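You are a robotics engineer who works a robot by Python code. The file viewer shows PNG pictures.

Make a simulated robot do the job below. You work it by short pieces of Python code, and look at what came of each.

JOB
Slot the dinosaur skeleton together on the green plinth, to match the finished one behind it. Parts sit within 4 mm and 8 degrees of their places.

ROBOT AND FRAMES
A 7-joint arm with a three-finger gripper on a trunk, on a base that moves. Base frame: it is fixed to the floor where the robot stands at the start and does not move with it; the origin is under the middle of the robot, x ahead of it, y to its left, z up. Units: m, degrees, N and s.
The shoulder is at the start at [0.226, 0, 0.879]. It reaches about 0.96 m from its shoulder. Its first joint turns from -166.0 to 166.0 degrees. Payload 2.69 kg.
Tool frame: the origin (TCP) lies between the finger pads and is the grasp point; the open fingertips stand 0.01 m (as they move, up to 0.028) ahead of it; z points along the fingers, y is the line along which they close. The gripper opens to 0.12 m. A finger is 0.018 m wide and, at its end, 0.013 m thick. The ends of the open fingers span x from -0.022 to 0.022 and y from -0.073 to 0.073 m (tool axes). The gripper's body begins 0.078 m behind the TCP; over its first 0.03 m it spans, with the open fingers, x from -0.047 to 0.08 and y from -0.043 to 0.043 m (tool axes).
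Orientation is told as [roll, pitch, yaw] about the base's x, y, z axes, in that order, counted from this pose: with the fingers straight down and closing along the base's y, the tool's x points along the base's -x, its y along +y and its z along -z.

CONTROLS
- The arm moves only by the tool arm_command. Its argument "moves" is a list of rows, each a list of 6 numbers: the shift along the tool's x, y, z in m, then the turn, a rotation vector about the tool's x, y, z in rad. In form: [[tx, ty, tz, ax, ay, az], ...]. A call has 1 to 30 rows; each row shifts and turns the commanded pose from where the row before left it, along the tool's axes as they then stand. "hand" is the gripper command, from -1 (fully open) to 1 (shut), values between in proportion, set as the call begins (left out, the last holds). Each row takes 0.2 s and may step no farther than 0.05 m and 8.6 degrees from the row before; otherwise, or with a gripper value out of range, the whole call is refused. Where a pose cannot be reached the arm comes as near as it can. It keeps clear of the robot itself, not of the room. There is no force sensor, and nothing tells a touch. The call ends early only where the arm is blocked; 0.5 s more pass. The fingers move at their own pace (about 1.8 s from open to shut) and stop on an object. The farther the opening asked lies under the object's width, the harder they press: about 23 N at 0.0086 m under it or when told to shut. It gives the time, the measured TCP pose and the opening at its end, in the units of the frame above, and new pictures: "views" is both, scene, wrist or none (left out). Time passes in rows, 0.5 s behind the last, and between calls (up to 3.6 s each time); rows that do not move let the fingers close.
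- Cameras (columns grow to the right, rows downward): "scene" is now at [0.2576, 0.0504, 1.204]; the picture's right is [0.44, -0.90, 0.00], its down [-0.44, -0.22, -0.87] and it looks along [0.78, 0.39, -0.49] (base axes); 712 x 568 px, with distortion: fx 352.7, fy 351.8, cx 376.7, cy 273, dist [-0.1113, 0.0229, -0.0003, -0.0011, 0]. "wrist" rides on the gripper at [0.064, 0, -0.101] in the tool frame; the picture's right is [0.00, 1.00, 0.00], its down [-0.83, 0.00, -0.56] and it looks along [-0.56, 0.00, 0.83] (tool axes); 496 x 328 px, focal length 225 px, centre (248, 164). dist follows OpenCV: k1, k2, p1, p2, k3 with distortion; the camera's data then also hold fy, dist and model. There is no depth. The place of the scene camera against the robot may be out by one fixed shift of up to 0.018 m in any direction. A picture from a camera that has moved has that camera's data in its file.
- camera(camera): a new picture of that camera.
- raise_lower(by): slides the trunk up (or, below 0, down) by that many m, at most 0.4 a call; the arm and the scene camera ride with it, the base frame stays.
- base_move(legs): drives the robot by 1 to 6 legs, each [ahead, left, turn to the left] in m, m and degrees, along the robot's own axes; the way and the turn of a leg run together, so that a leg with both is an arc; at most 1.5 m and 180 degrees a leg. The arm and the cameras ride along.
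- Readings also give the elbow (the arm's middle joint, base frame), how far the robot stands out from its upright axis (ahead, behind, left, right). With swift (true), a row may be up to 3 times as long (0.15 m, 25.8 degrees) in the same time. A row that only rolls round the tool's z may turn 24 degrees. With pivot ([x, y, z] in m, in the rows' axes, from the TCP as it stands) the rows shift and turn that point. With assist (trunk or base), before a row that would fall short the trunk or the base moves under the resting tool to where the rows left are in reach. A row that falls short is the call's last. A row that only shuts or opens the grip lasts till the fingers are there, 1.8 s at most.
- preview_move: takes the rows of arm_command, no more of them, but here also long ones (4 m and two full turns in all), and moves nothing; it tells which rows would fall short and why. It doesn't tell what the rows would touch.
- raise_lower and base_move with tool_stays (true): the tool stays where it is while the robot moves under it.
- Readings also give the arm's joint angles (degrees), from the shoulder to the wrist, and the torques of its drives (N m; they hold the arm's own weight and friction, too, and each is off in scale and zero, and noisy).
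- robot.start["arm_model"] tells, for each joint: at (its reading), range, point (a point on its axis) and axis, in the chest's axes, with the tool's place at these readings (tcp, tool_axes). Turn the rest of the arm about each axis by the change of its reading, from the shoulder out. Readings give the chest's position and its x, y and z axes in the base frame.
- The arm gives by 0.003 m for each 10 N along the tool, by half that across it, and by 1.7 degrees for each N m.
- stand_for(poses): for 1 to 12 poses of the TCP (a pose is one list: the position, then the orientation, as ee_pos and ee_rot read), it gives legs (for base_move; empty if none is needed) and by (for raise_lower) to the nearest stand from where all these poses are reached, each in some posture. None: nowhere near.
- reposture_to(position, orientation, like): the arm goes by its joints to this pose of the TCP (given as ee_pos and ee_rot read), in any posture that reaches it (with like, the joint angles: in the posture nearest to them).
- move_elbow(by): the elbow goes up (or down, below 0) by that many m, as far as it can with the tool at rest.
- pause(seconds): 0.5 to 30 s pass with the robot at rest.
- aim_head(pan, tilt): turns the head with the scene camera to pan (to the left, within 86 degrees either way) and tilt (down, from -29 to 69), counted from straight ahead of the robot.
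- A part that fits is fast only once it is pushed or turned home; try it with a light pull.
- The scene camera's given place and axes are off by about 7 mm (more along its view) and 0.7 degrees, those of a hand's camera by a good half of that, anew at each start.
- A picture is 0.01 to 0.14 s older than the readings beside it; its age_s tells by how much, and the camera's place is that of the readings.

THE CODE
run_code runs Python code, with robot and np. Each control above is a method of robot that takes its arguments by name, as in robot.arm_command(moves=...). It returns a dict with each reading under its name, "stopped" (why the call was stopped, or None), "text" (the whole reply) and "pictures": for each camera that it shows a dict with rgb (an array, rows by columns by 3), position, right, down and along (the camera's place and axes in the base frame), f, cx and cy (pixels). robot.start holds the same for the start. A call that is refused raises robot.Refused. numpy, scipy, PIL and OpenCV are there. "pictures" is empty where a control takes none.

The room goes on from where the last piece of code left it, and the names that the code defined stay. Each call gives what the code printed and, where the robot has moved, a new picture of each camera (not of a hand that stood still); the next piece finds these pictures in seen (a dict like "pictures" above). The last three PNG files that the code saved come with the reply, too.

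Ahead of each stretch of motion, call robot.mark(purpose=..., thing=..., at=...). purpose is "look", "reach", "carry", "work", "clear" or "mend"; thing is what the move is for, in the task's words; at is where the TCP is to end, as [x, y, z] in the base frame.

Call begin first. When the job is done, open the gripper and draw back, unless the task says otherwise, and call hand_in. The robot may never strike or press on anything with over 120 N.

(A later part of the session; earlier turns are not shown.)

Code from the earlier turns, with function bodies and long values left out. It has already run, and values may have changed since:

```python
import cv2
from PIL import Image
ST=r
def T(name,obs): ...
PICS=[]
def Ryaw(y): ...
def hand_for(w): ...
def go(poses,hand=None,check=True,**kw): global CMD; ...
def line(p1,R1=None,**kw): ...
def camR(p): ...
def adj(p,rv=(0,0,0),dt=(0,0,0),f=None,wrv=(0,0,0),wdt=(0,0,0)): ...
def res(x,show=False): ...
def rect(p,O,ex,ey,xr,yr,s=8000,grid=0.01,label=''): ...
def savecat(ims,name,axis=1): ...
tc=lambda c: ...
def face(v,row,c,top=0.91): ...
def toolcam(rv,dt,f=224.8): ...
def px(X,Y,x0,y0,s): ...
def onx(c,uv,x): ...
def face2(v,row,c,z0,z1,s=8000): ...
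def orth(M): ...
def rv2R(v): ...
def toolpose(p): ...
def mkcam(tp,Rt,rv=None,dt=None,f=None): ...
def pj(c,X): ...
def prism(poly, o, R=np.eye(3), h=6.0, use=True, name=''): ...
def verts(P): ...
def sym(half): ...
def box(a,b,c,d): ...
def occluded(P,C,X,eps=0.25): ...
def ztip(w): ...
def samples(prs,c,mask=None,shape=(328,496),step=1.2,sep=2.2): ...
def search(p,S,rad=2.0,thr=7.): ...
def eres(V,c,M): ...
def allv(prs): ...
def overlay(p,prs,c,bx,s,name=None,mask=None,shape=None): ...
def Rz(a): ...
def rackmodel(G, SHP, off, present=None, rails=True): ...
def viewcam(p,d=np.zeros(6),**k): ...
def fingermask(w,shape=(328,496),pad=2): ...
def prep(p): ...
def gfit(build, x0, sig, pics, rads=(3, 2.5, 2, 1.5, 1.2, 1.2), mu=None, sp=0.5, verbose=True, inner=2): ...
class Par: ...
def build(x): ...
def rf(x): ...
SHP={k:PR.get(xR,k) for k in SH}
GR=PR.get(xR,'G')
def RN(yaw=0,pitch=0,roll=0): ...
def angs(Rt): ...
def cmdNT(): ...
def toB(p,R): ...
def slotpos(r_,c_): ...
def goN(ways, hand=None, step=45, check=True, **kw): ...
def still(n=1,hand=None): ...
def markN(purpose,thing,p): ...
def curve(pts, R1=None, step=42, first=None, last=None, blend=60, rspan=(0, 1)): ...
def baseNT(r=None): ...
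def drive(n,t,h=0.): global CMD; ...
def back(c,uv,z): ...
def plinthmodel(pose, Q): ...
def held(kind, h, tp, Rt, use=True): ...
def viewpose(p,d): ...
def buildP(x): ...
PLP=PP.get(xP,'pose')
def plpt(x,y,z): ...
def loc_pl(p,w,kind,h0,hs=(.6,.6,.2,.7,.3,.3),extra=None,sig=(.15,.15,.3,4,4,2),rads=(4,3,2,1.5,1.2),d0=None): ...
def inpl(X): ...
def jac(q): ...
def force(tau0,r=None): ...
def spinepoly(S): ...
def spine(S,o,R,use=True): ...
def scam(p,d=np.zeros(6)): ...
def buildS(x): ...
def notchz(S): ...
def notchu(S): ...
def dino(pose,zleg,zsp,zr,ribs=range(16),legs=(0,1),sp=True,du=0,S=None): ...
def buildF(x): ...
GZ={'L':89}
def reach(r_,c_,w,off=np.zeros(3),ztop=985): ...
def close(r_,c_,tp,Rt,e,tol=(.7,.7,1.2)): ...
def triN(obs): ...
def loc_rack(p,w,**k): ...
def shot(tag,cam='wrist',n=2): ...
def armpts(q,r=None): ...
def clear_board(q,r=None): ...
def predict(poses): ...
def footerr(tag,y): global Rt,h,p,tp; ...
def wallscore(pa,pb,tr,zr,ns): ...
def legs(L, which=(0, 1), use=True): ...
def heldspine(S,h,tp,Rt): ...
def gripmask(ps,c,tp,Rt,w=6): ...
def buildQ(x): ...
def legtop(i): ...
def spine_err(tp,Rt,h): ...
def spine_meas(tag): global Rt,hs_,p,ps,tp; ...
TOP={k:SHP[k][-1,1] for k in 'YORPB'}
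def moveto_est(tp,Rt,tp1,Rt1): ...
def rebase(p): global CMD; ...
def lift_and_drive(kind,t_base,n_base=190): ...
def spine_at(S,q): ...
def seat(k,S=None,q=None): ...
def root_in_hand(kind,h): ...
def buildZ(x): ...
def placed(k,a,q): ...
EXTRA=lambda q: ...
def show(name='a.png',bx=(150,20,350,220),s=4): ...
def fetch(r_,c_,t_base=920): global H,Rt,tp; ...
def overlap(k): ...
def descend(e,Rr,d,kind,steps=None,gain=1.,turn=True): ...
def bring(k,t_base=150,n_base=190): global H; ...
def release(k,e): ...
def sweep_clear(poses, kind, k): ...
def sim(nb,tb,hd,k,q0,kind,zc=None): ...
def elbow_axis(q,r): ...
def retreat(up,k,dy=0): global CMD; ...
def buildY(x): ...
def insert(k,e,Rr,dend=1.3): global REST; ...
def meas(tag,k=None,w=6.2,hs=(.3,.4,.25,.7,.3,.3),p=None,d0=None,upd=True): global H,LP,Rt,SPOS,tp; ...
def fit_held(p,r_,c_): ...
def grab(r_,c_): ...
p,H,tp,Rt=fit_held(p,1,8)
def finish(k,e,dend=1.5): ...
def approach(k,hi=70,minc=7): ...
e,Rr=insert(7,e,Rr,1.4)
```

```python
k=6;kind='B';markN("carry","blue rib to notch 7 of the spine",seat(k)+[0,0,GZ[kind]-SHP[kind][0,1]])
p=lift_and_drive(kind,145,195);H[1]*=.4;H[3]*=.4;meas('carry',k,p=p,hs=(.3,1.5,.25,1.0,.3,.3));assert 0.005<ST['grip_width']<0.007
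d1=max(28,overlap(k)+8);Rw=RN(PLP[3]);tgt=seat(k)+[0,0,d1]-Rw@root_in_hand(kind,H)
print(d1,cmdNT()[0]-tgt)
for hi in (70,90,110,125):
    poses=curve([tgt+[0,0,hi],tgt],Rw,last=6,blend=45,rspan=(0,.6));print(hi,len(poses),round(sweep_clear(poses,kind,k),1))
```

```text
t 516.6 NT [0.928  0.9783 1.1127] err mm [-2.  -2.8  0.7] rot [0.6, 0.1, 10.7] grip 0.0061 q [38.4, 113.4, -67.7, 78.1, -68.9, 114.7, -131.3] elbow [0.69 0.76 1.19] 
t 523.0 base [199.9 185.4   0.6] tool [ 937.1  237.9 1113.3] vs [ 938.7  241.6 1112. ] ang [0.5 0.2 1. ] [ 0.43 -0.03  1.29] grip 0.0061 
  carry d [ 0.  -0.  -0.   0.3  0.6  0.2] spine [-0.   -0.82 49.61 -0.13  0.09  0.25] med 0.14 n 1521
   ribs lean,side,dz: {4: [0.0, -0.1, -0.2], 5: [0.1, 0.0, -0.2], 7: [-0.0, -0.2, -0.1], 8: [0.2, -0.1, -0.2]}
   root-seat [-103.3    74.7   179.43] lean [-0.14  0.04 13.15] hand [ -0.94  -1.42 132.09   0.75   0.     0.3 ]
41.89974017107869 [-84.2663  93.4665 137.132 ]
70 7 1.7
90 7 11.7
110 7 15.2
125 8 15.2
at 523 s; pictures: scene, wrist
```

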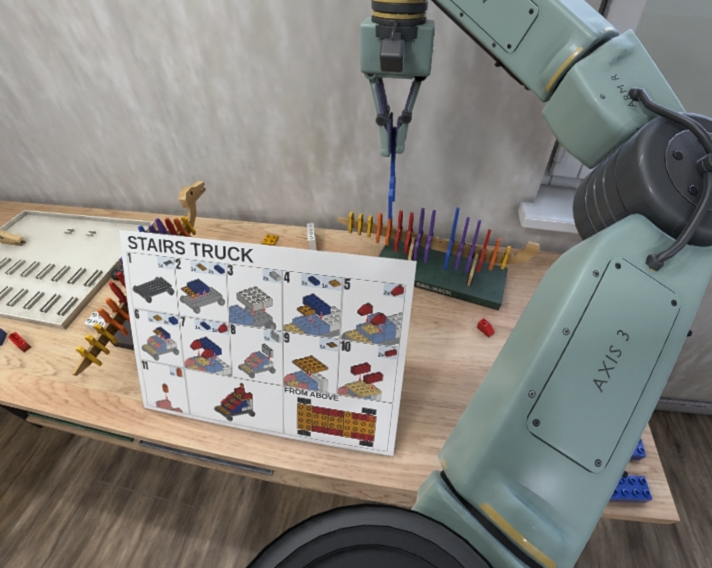

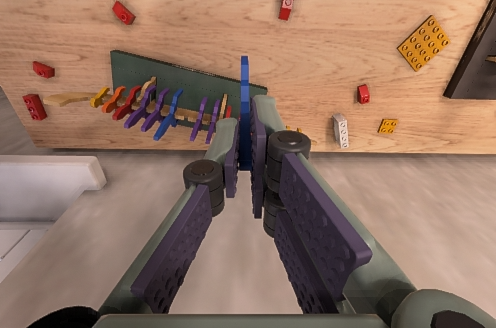

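```python
e,Rr=approach(6,hi=115)
show()
```

```text
sweep clearance 15.2
predicted q [  43.   99.  -80.   76.  -83.  101. -133.] elbow [ 711.  -28. 1095.] least distance of arm axis to board 188
t 524.7 NT [1.0236 0.1465 0.9767] err mm [3.  1.9 0.4] rot [0.1, -0.3, -2.0] grip 0.0061 q [42.0, 105.0, -81.5, 72.1, -78.2, 102.2, -134.3] elbow [ 0.71 -0.02  1.13] 
overlap with neighbour 33.9 board 204
  rib6 over d [ 0.1  0.   0.   1.7 -0.  -0.7] spine [-0.01 -0.78 49.7  -0.18  0.17  0.21] med 0.15 n 3404
   ribs lean,side,dz: {4: [0.1, -0.3, -0.0], 5: [0.1, -0.1, -0.1], 7: [0.2, -0.2, -0.1], 8: [-0.0, -0.3, -0.2]}
   root-seat [ 2.09  1.63 42.26] lean [-0.52 -0.35 -0.48] hand [ -0.9   -1.51 132.08   0.78   0.03   0.28]
at 525 s; pictures: scene, wrist, a.png
```

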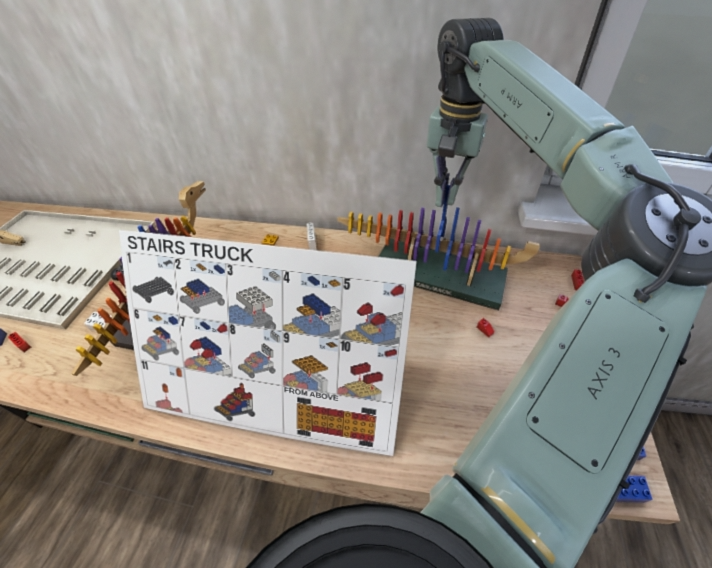

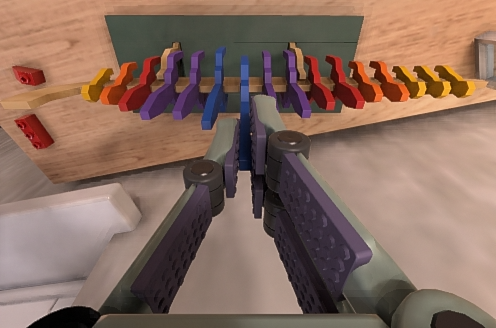

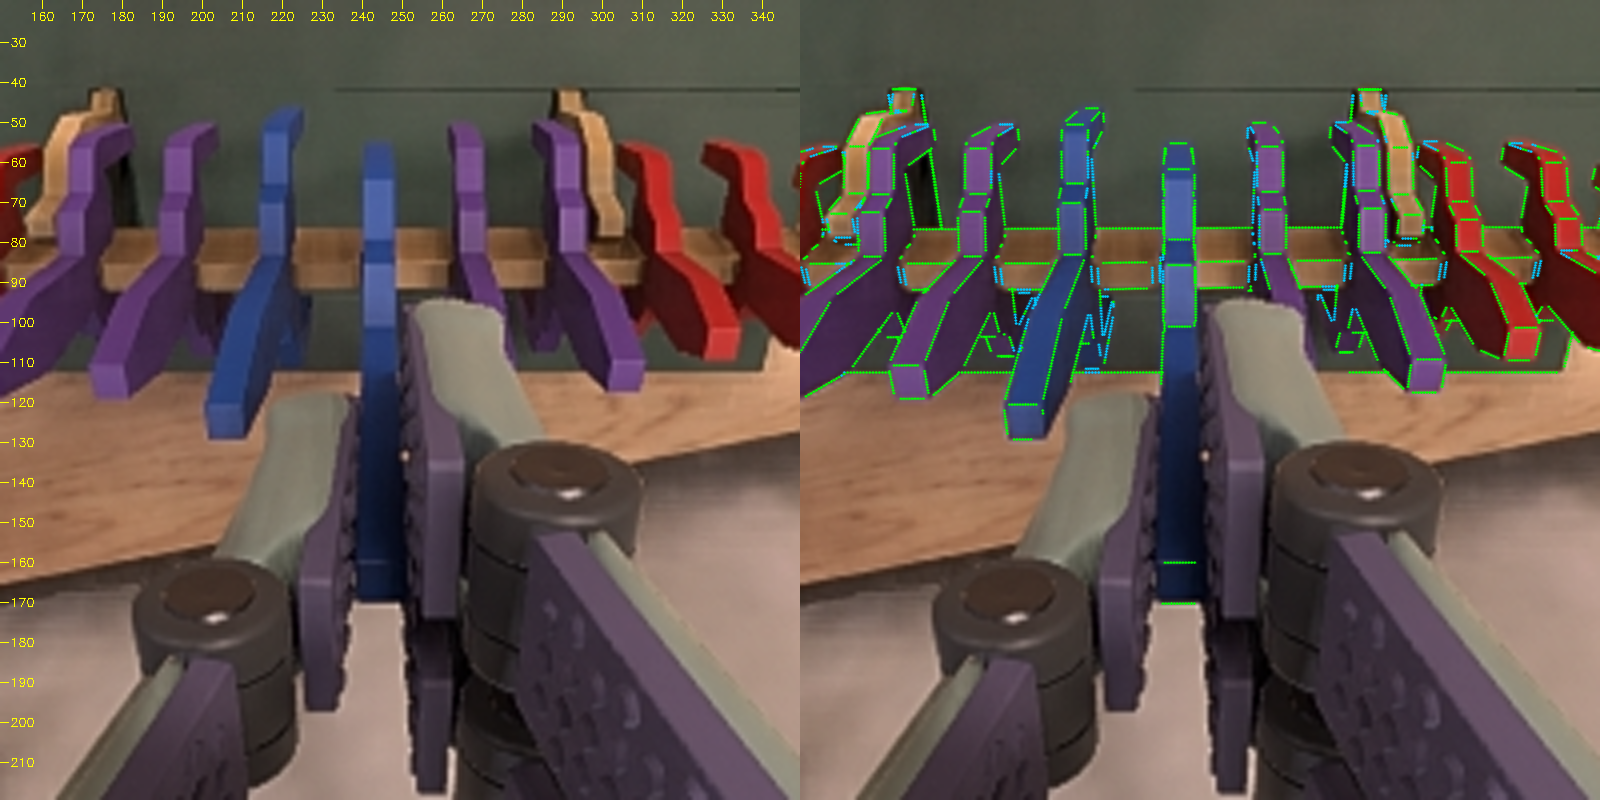

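```python
e[1]=1.38
e,Rr=insert(6,e,Rr,1.4)
show()
```

```text
t 526.0 NT [1.0215 0.1444 0.9519] err mm [2.4 0.6 1.3] rot [0.0, -0.3, -2.0] grip 0.0061 q [43.3, 103.0, -82.6, 75.0, -79.3, 100.2, -133.3] elbow [ 0.71 -0.03  1.11] 
  rib6 mouth d [-0.  -0.  -0.1  0.1  0.5 -0.5] spine [-0.14 -0.85 49.77 -0.15  0.12  0.19] med 0.15 n 3251
   ribs lean,side,dz: {4: [0.0, -0.2, 0.0], 5: [-0.0, -0.1, -0.1], 7: [-0.0, -0.0, -0.0], 8: [-0.0, -0.2, -0.0]}
   root-seat [ 0.11 -0.7  16.63] lean [-0.63 -0.26 -0.48] hand [ -0.85  -1.58 132.09   0.82   0.06   0.27]
t 527.2 NT [1.0206 0.1448 0.9346] err mm [ 1.5  0.5 -0.7] rot [0.1, 0.1, -2.1] grip 0.0061 q [43.5, 101.8, -83.4, 75.9, -80.0, 99.2, -133.0] elbow [ 0.71 -0.03  1.11] 
  rib6 in d [-0.1  0.1  0.   1.3 -0.6 -0.2] spine [-0.34 -1.41 49.81 -0.22 -0.45  0.1 ] med 0.15 n 3502
   ribs lean,side,dz: {4: [-0.0, 0.0, 0.1], 5: [0.3, 0.3, -0.2], 7: [0.1, 0.1, -0.1], 8: [-0.0, 0.0, -0.2]}
   root-seat [-0.1  -0.37  0.44] lean [-0.59  0.71 -0.36] hand [ -0.84  -1.45 132.09   0.75   0.08   0.28]
   force [ 0.6 -0.4  0.9]
at 527 s; pictures: scene, wrist, a.png
```

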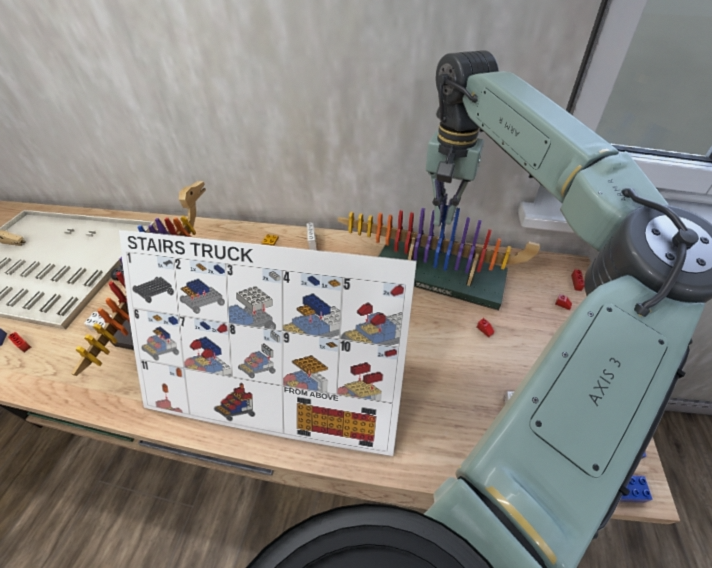

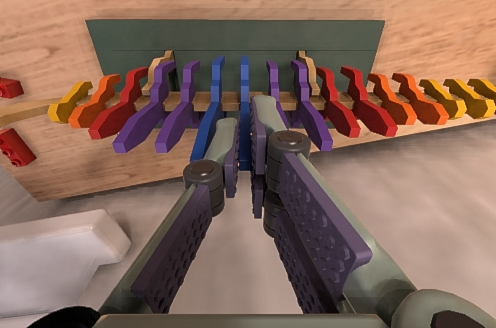

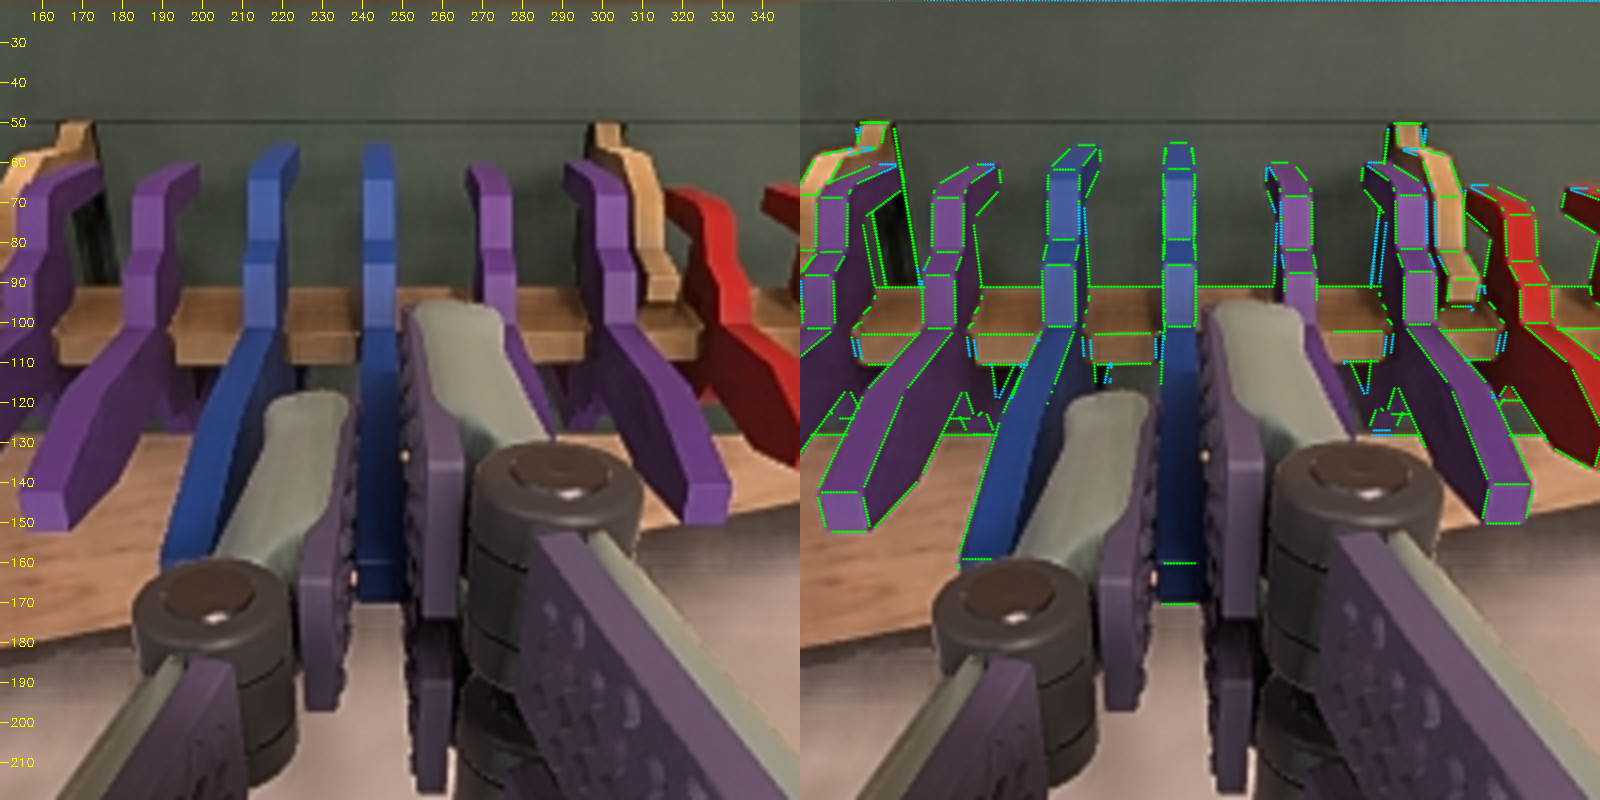

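```python
e2=e.copy();e2[1]+=0.9
release(6,e2)
```

```text
t 527.9 NT [1.0203 0.1447 0.9353] err mm [ 1.2  0.3 -0. ] rot [-0.1, 0.1, -2.0] grip 0.0098 q [43.5, 101.9, -83.4, 75.8, -79.9, 99.3, -133.0] elbow [ 0.71 -0.03  1.11] 
  rib6 open d [ 0.1 -0.  -0.   0.   1.2 -0.3] spine [-0.23 -0.87 49.85 -0.16 -0.22  0.17] med 0.16 n 3604
   ribs lean,side,dz: {0: [0.0, 0.0, -0.5], 1: [-0.2, 0.1, 0.1], 2: [-0.2, -0.1, 0.6], 3: [-0.1, 0.1, 0.1], 4: [0.0, 0.1, -0.1], 5: [1.8, -0.1, -0.2], 6: [0.2, 0.1, 0.0], 7: [-0.1, 0.3, 0.1], 8: [-0.1, 0.1, -0.2], 9: [0.0, 0.7, -0.2], 10: [0.3, -0.2, 1.1], 11: [0.4, -0.1, 0.4], 12: [0.4, -0.1, 0.2], 13: [-0.0, 0.3, -0.7], 14: [0.2, -0.2, -0.6], 15: [-0.1, -0.7, -0.3]}
   blade off centre -0.02
predicted q [  43.  111.  -73.   87.  -69.  107. -125.] elbow [ 694.  -14. 1169.] least distance of arm axis to board 194
t 530.5 NT [0.9338 0.2303 1.05  ] err mm [-1.1 -0.   0. ] rot [0.0, -0.2, 6.4] grip 0.0098 q [43.4, 111.0, -72.9, 87.6, -68.9, 106.8, -124.8] elbow [ 0.69 -0.01  1.17] 
  after 6 d [ 0.1 -0.  -0.1  0.4  0.6  0.7] spine [-0.17 -1.02 49.65 -0.12  0.03  0.24] med 0.14 n 1693
   ribs lean,side,dz: {0: [-0.1, 0.3, -0.2], 1: [0.0, 0.0, -0.1], 2: [-0.1, -0.0, 0.4], 3: [-0.1, -0.1, -0.3], 4: [0.0, -0.1, -0.3], 5: [-0.0, -0.0, -0.2], 6: [0.2, 0.0, -0.1], 7: [-0.0, 0.1, 0.1], 8: [-0.0, 0.0, -0.1], 9: [0.3, 0.4, -0.1], 10: [0.3, -0.2, 0.5], 11: [0.2, -0.0, 0.2], 12: [0.2, -0.0, 0.1], 13: [-0.0, 0.1, -0.4], 14: [0.1, -0.1, -0.3], 15: [-0.2, -0.4, -0.2]}
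at 530 s; pictures: scene, wrist, c.png, a.png
```

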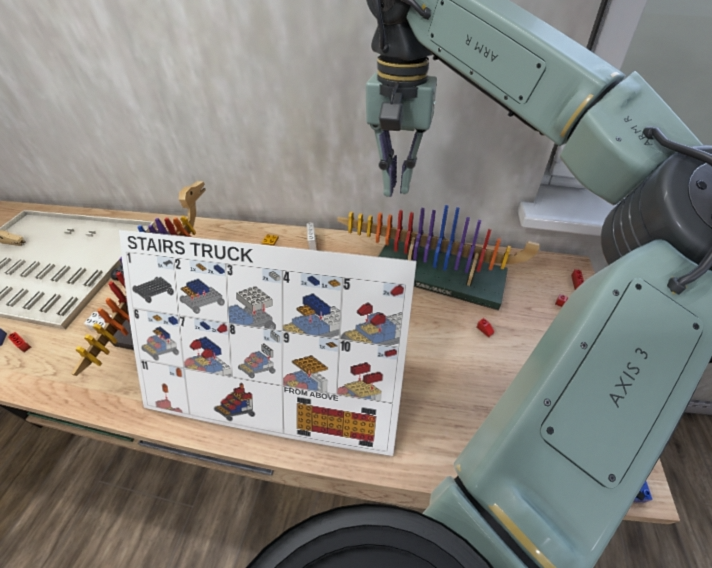

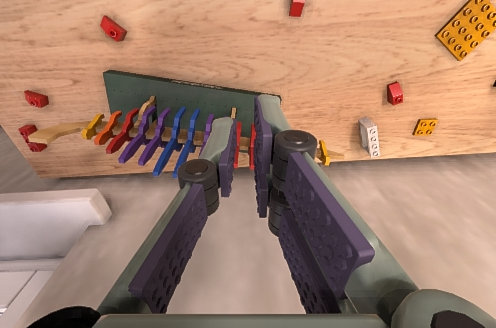

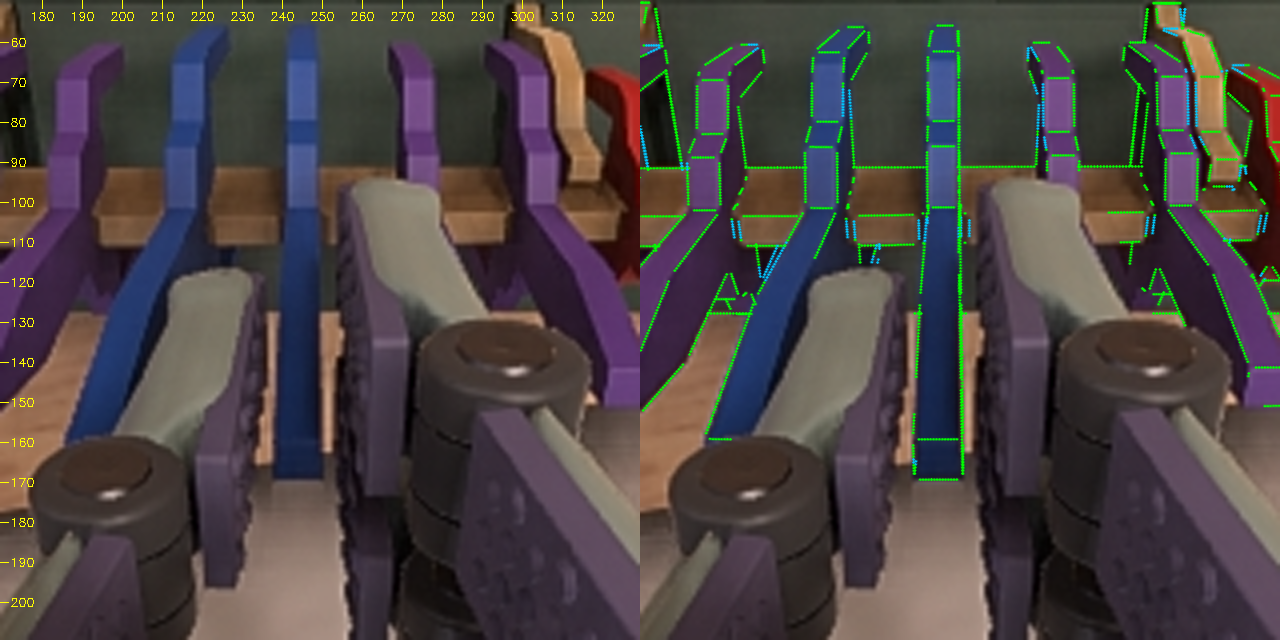

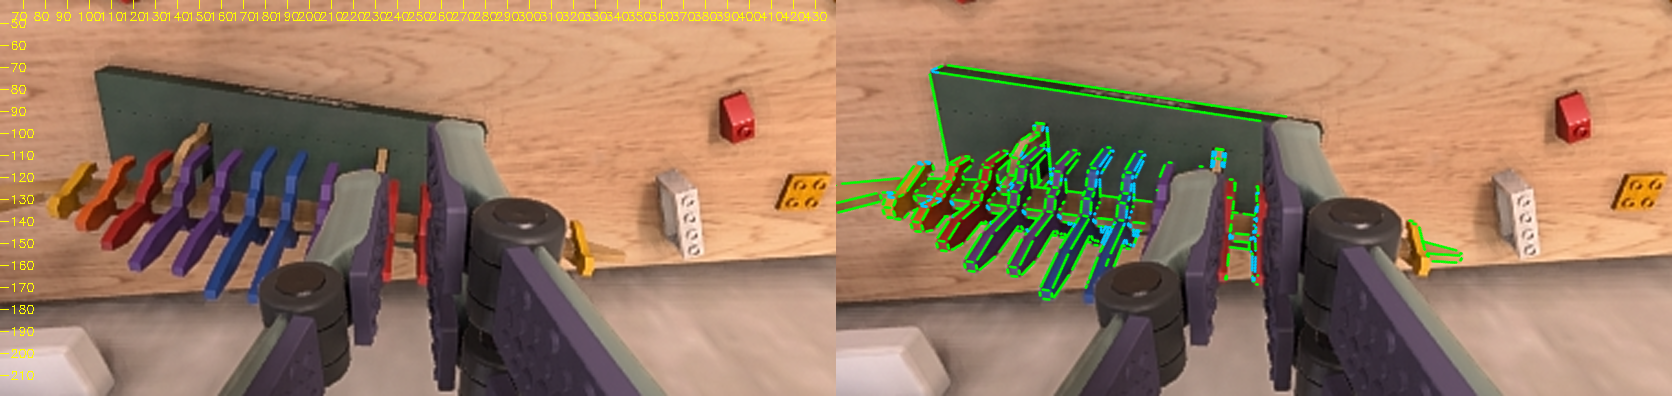

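```python
def anycam(p): return scam(p) if p['rgb'].shape[0]>400 else viewcam(p)
def sheet(items,name,cols=4,sz=400):
    ims=[]
    for lab,p,c,X,half in items:
        uv=pj(c,np.array(X,float));d=np.linalg.norm(np.array(X)-c['C']);f=np.mean(c['f']);h=half/((np.array(X)-c['C'])@c['R'][:,2])*f
        s=sz/(2*h);M=np.array([[s,0,sz/2-s*uv[0]],[0,s,sz/2-s*uv[1]]]);im=cv2.warpAffine(np.ascontiguousarray(p['rgb']),M,(sz,sz),flags=cv2.INTER_CUBIC)
        cv2.putText(im,'%s x%.1f'%(lab,s),(4,16),0,.55,(255,255,0),1,cv2.LINE_AA);ims.append(im)
    while len(ims)%cols: ims.append(np.zeros_like(ims[0]))
    Image.fromarray(np.vstack([np.hstack(ims[i:i+cols]) for i in range(0,len(ims),cols)])).save(name)
XS=[960,1265,778];items=[]
for i,q in enumerate(PICS):
    c=anycam(q);Y=(np.array(XS)-c['C'])@c['R']
    if Y[2]<50: continue
    uv=pj(c,np.array(XS,float))
    if 10<uv[0]<q['rgb'].shape[1]-10 and 10<uv[1]<q['rgb'].shape[0]-10 and abs(Y[0]/Y[2])<1.3: items.append(('%d %s'%(i,q['tag']),q,c,XS,60))
print(len(items))
for j in range(3): 
    if items[j*20:(j+1)*20]: sheet(items[j*20:(j+1)*20],'s%d.png'%j,cols=5,sz=330)
```

```text
63
at 530 s; pictures: s0.png, s1.png, s2.png
```

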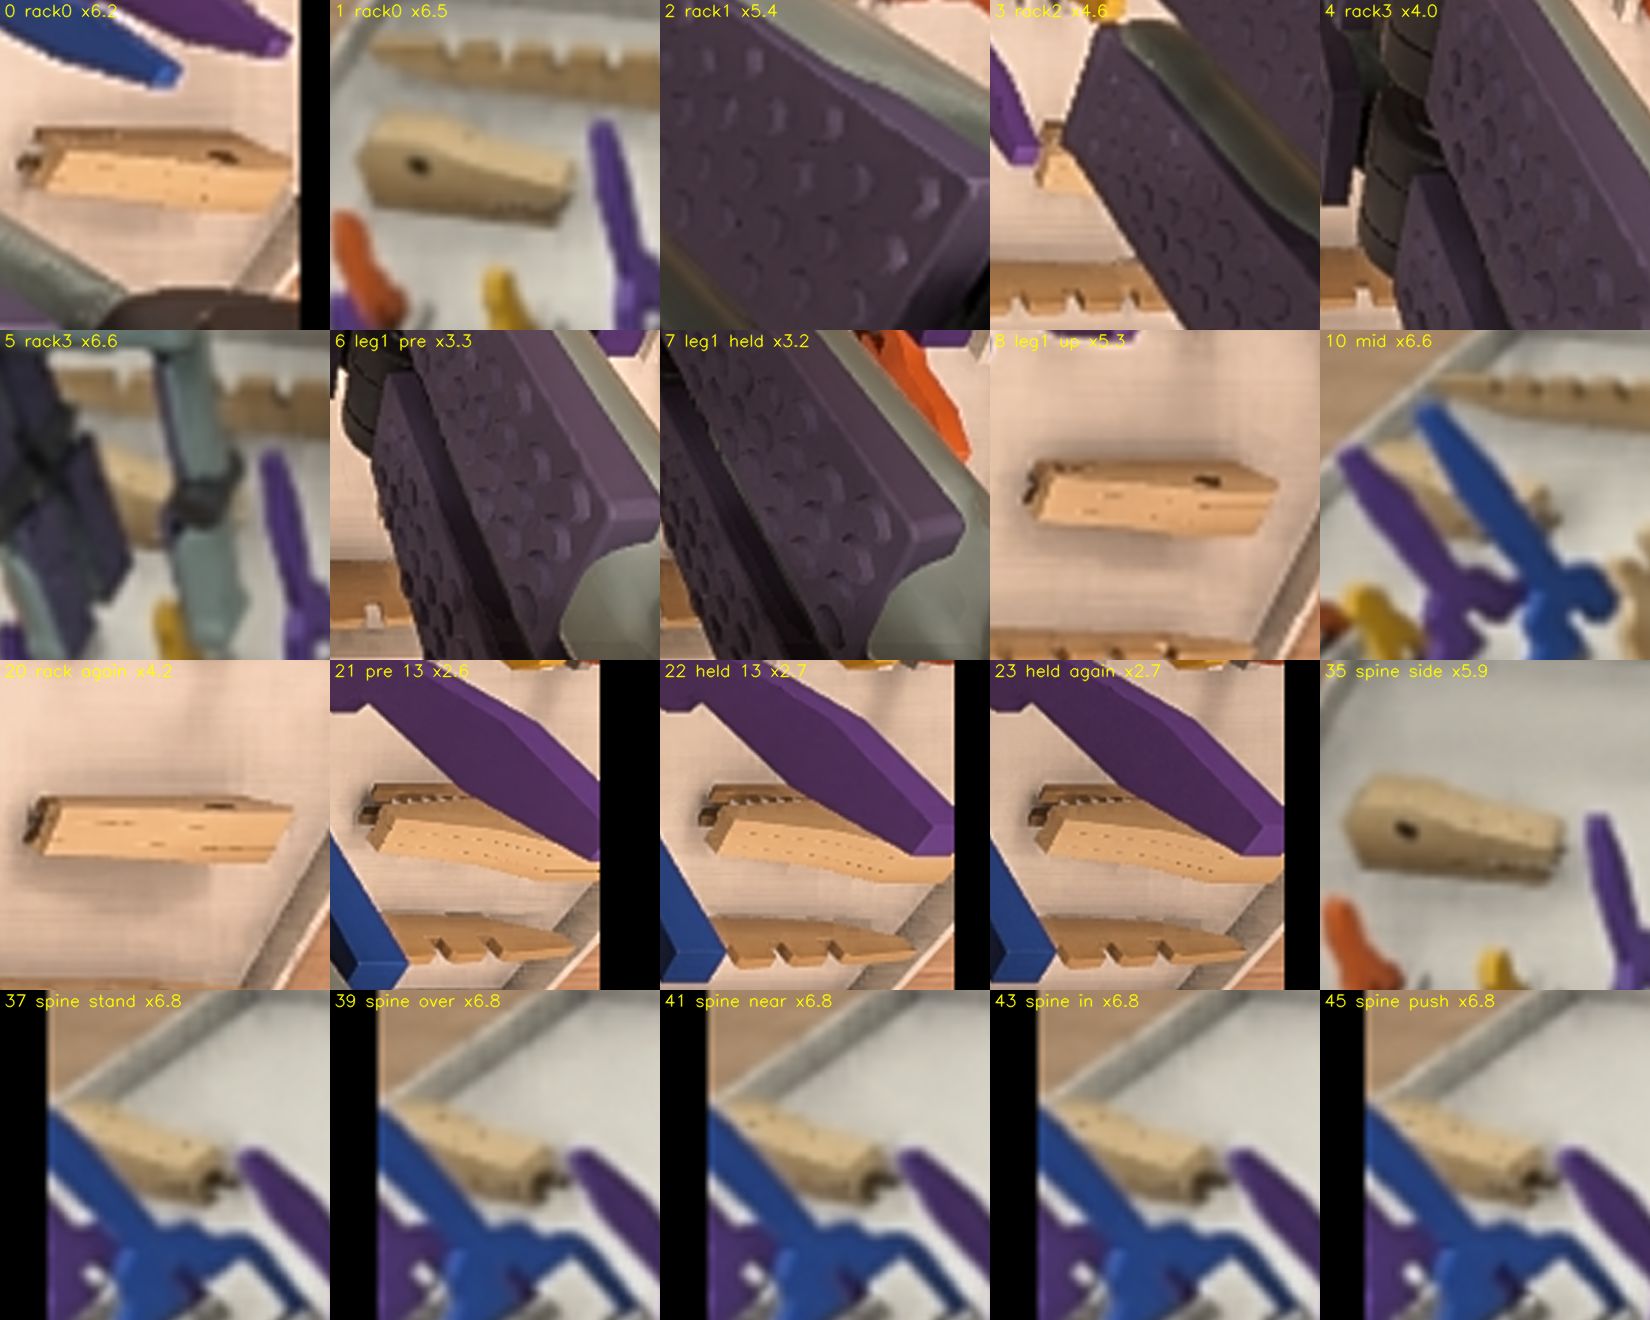

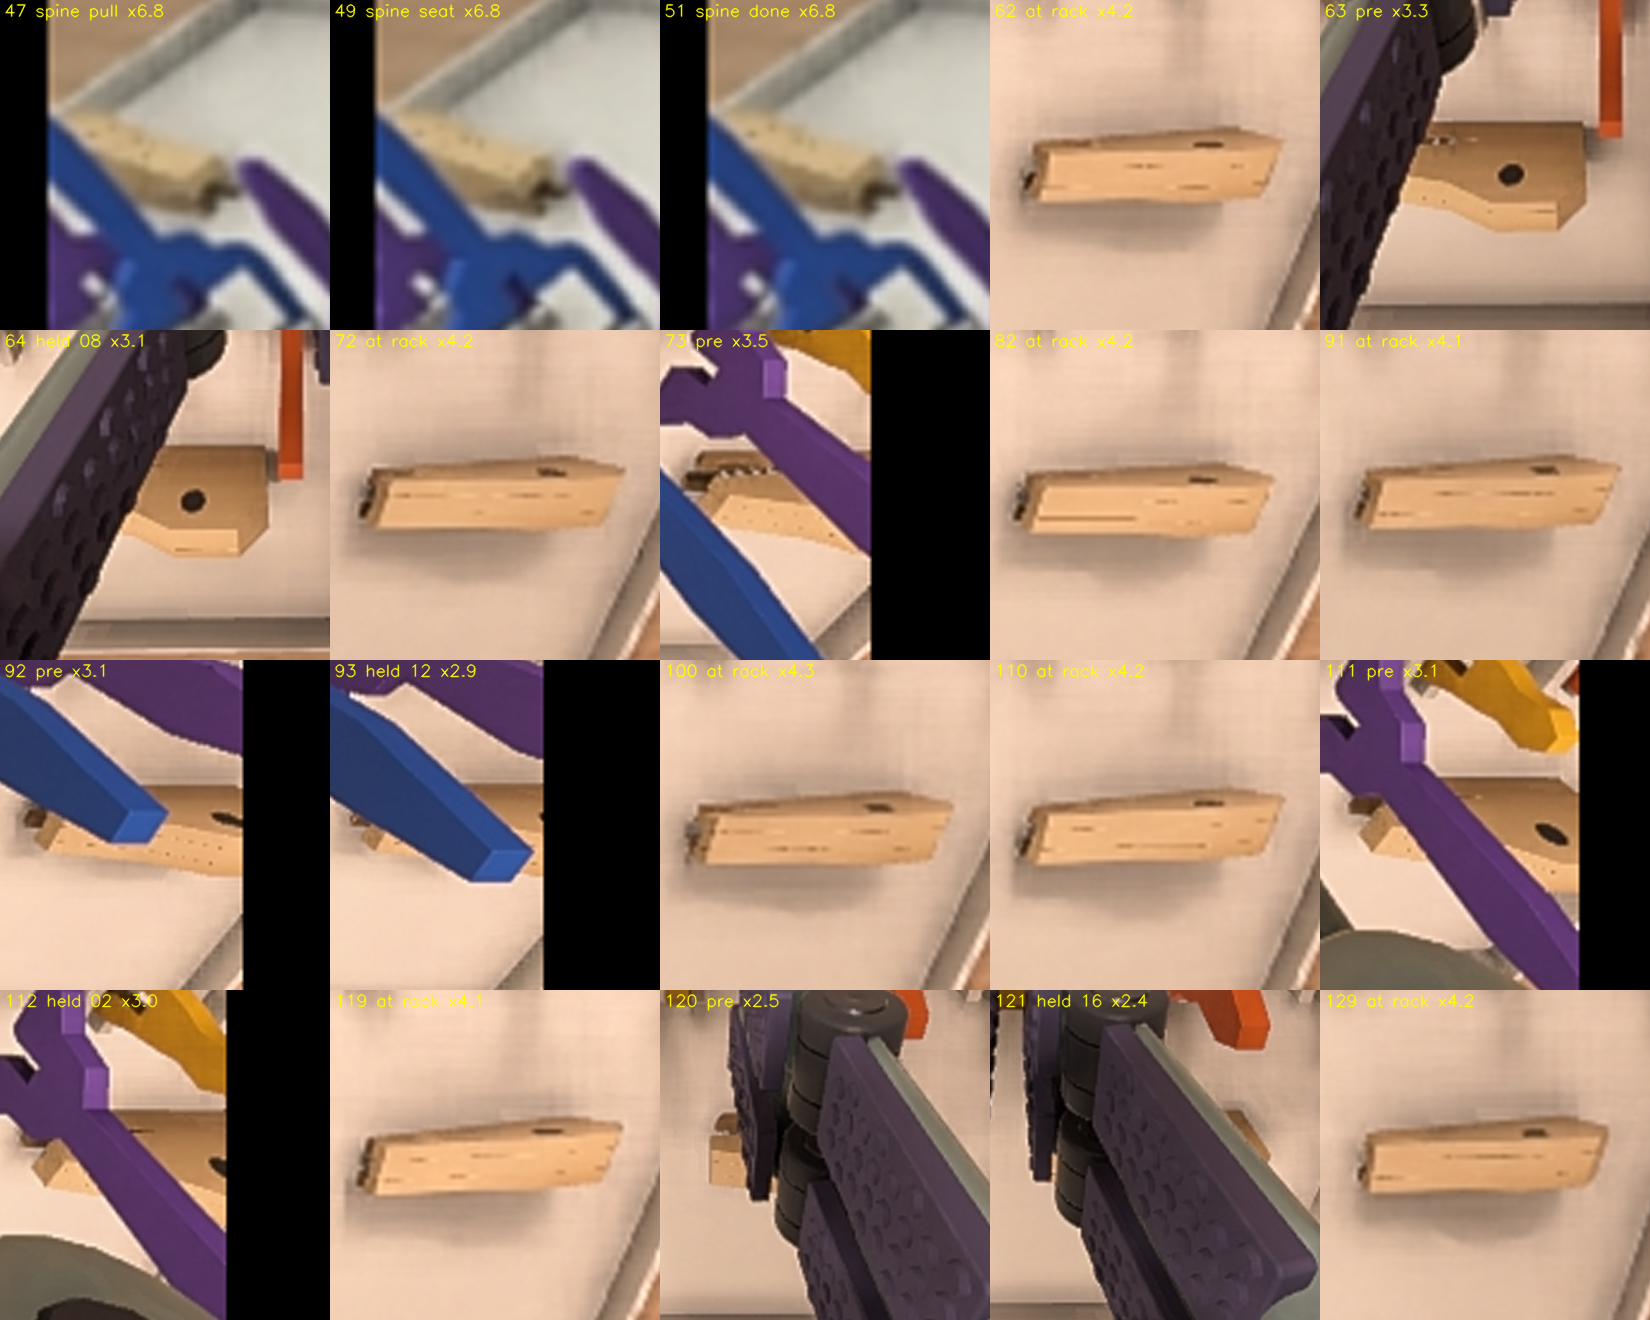

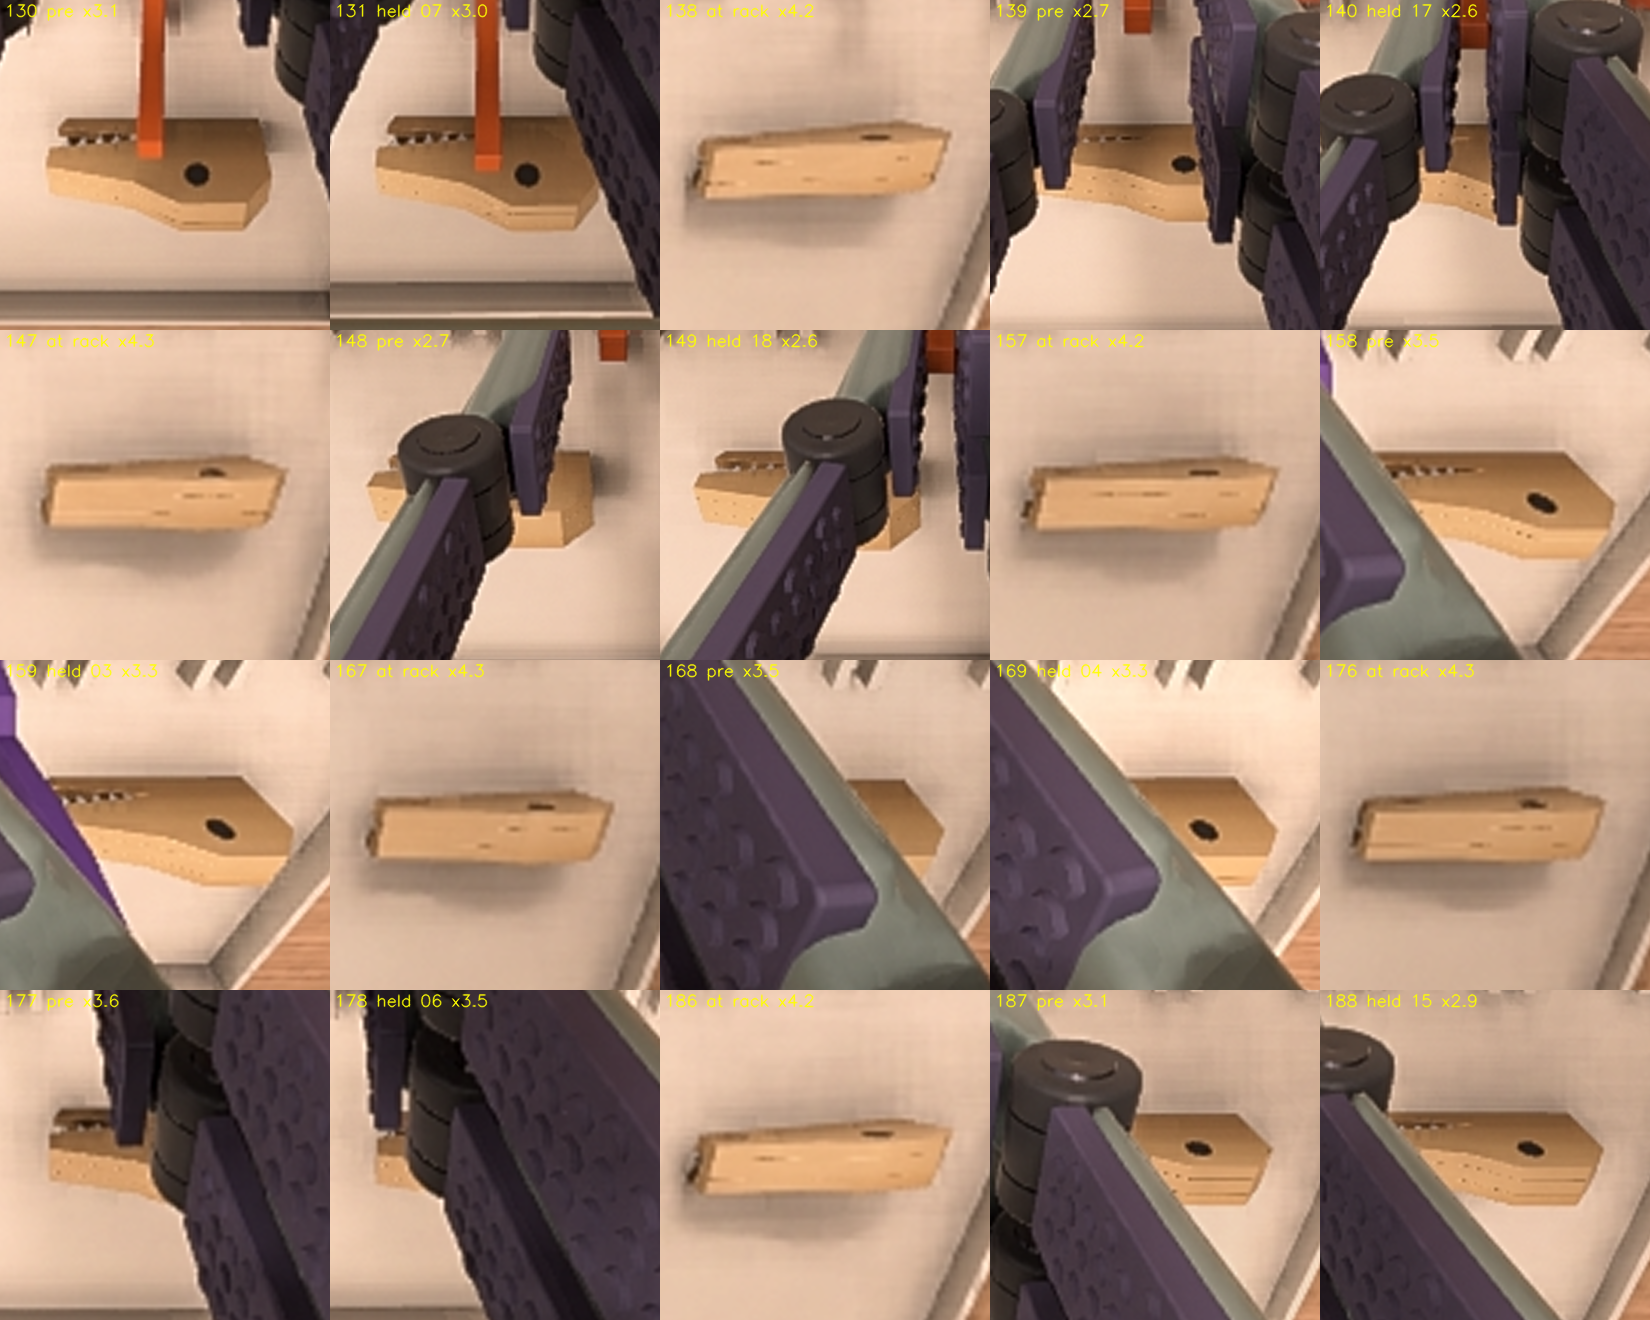

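```python
def pres_at(i):
    P=np.ones((2,9),bool)
    P[0,5]=i<8
    for j,q in enumerate(PICS[:i+1]):
        t=q['tag']
        if t.startswith('held ') and t[5:].isdigit() and j<i: P[int(t[5]),int(t[6])]=False
    return P
WID={}
def gripw(i):
    t=PICS[i]['tag'];return 6.2 if t.startswith('held') else 22 if t.startswith('pre') else 10
def rackcam(i):
    p=PICS[i];p['mask']=fingermask(gripw(i),pad=2);prs=rackmodel(GR,SHP,np.zeros((2,9,3)),pres_at(i))
    best=None
    for d0 in ([0,0,0],[1,2,-1]):
        x,sd=gfit(lambda x:[(prs,viewcam(p,x))],np.r_[0,0,0,d0],[.15,.15,.3,4,4,3],[p],rads=(4,3,2.5,2,1.5,1.2,1.2),mu=np.zeros(6),verbose=False);sc=(np.abs(gfit.last['rr'])<.5).sum()
        if best is None or sc>best[0]: best=(sc,x,np.median(np.abs(gfit.last['rr'])))
    return best
SK=[130,131,64,159,158,22,188,196,197,149,148,195,186,157,20];SD={}
for i in SK:
    b=rackcam(i);SD[i]=b[1];print(i,PICS[i]['tag'],b[1].round(2),b[0],b[2].round(2))
def rectN(p,c,O,ex,ey,xr,yr,s=8,grid=10,label=''):
    xs=np.arange(xr[0],xr[1],1/s);ys=np.arange(yr[1],yr[0],-1/s);G=np.array(O,float)+xs[None,:,None]*np.array(ex)+ys[:,None,None]*np.array(ey)
    uv=pj(c,G).astype(np.float32);im=cv2.remap(np.ascontiguousarray(p['rgb']),uv[...,0],uv[...,1],cv2.INTER_CUBIC)
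    if grid:
        ov=im.copy()
        for x in np.arange(np.ceil(xr[0]/grid),xr[1]/grid)*grid:
            X=int(round((x-xr[0])*s));cv2.line(ov,(X,0),(X,len(ys)),(0,255,255),1);cv2.putText(im,'%d'%round(x),(X-10,len(ys)-4),0,0.38,(0,0,0),1)
        for y in np.arange(np.ceil(yr[0]/grid),yr[1]/grid)*grid:
            Y=int(round((yr[1]-y)*s));cv2.line(ov,(0,Y),(len(xs),Y),(0,255,255),1);cv2.putText(im,'%d'%round(y),(1,Y-2),0,0.38,(0,0,0),1)
        im=cv2.addWeighted(im,.75,ov,.25,0)
    if label: cv2.putText(im,label,(40,18),0,0.6,(255,255,0),1,cv2.LINE_AA)
    return im
c=viewcam(PICS[131],SD[131]);print(GR)
Rg=Rz(GR[3])
ims=[rectN(PICS[i],viewcam(PICS[i],SD[i]),[951,1265,761.1],-Rg[:,1],[0,0,1],(-50,50),(-8,55),label=str(i)) for i in (131,64,159,22,197,149)]
Image.fromarray(np.vstack([np.hstack(ims[j:j+2]) for j in (0,2,4)])).save('a.png')
```

```text
130 pre [ 0.09 -0.07  0.01  0.13 -0.09 -1.96] 2789 0.18
131 held 07 [ 0.11 -0.03 -0.07  1.53  0.43 -2.22] 2807 0.19
64 held 08 [ 0.04  0.08 -0.06  0.26 -0.3  -0.23] 2799 0.17
159 held 03 [ 0.04 -0.08 -0.08  0.68  0.73 -1.84] 3124 0.12
158 pre [ 0.12 -0.03 -0.06 -0.13  0.04 -3.33] 3003 0.12
22 held 13 [ 0.02  0.11 -0.06  0.55 -1.94 -2.56] 3861 0.19
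188 held 15 [ 0.06 -0.02 -0.13  0.61  0.07 -0.39] 2299 0.14
196 pre [ 0.14 -0.05 -0.13  0.61  1.4  -2.27] 2342 0.12
197 held 14 [ 0.14 -0.1  -0.04  0.66  0.9  -1.51] 2328 0.13
149 held 18 [ 0.22 -0.01 -0.09  1.52  2.37 -1.07] 1372 0.16
148 pre [ 0.09  0.   -0.15  1.21  1.46 -0.71] 1385 0.17
195 at rack [ 0.07 -0.05  0.02 -0.22 -1.01 -0.07] 687 0.17
186 at rack [ 0.07 -0.01  0.09  0.3   0.74 -1.05] 803 0.18
157 at rack [0.02 0.05 0.03 1.27 0.6  0.02] 823 0.16
20 rack again [ 0.13 -0.03  0.08  0.31  0.3  -1.06] 889 0.16
[792.5655 917.6927 761.1396   0.0267  49.2019  85.252   23.8668   8.2616   3.5926   4.3325   5.9   ]
at 530 s; pictures: a.png
```

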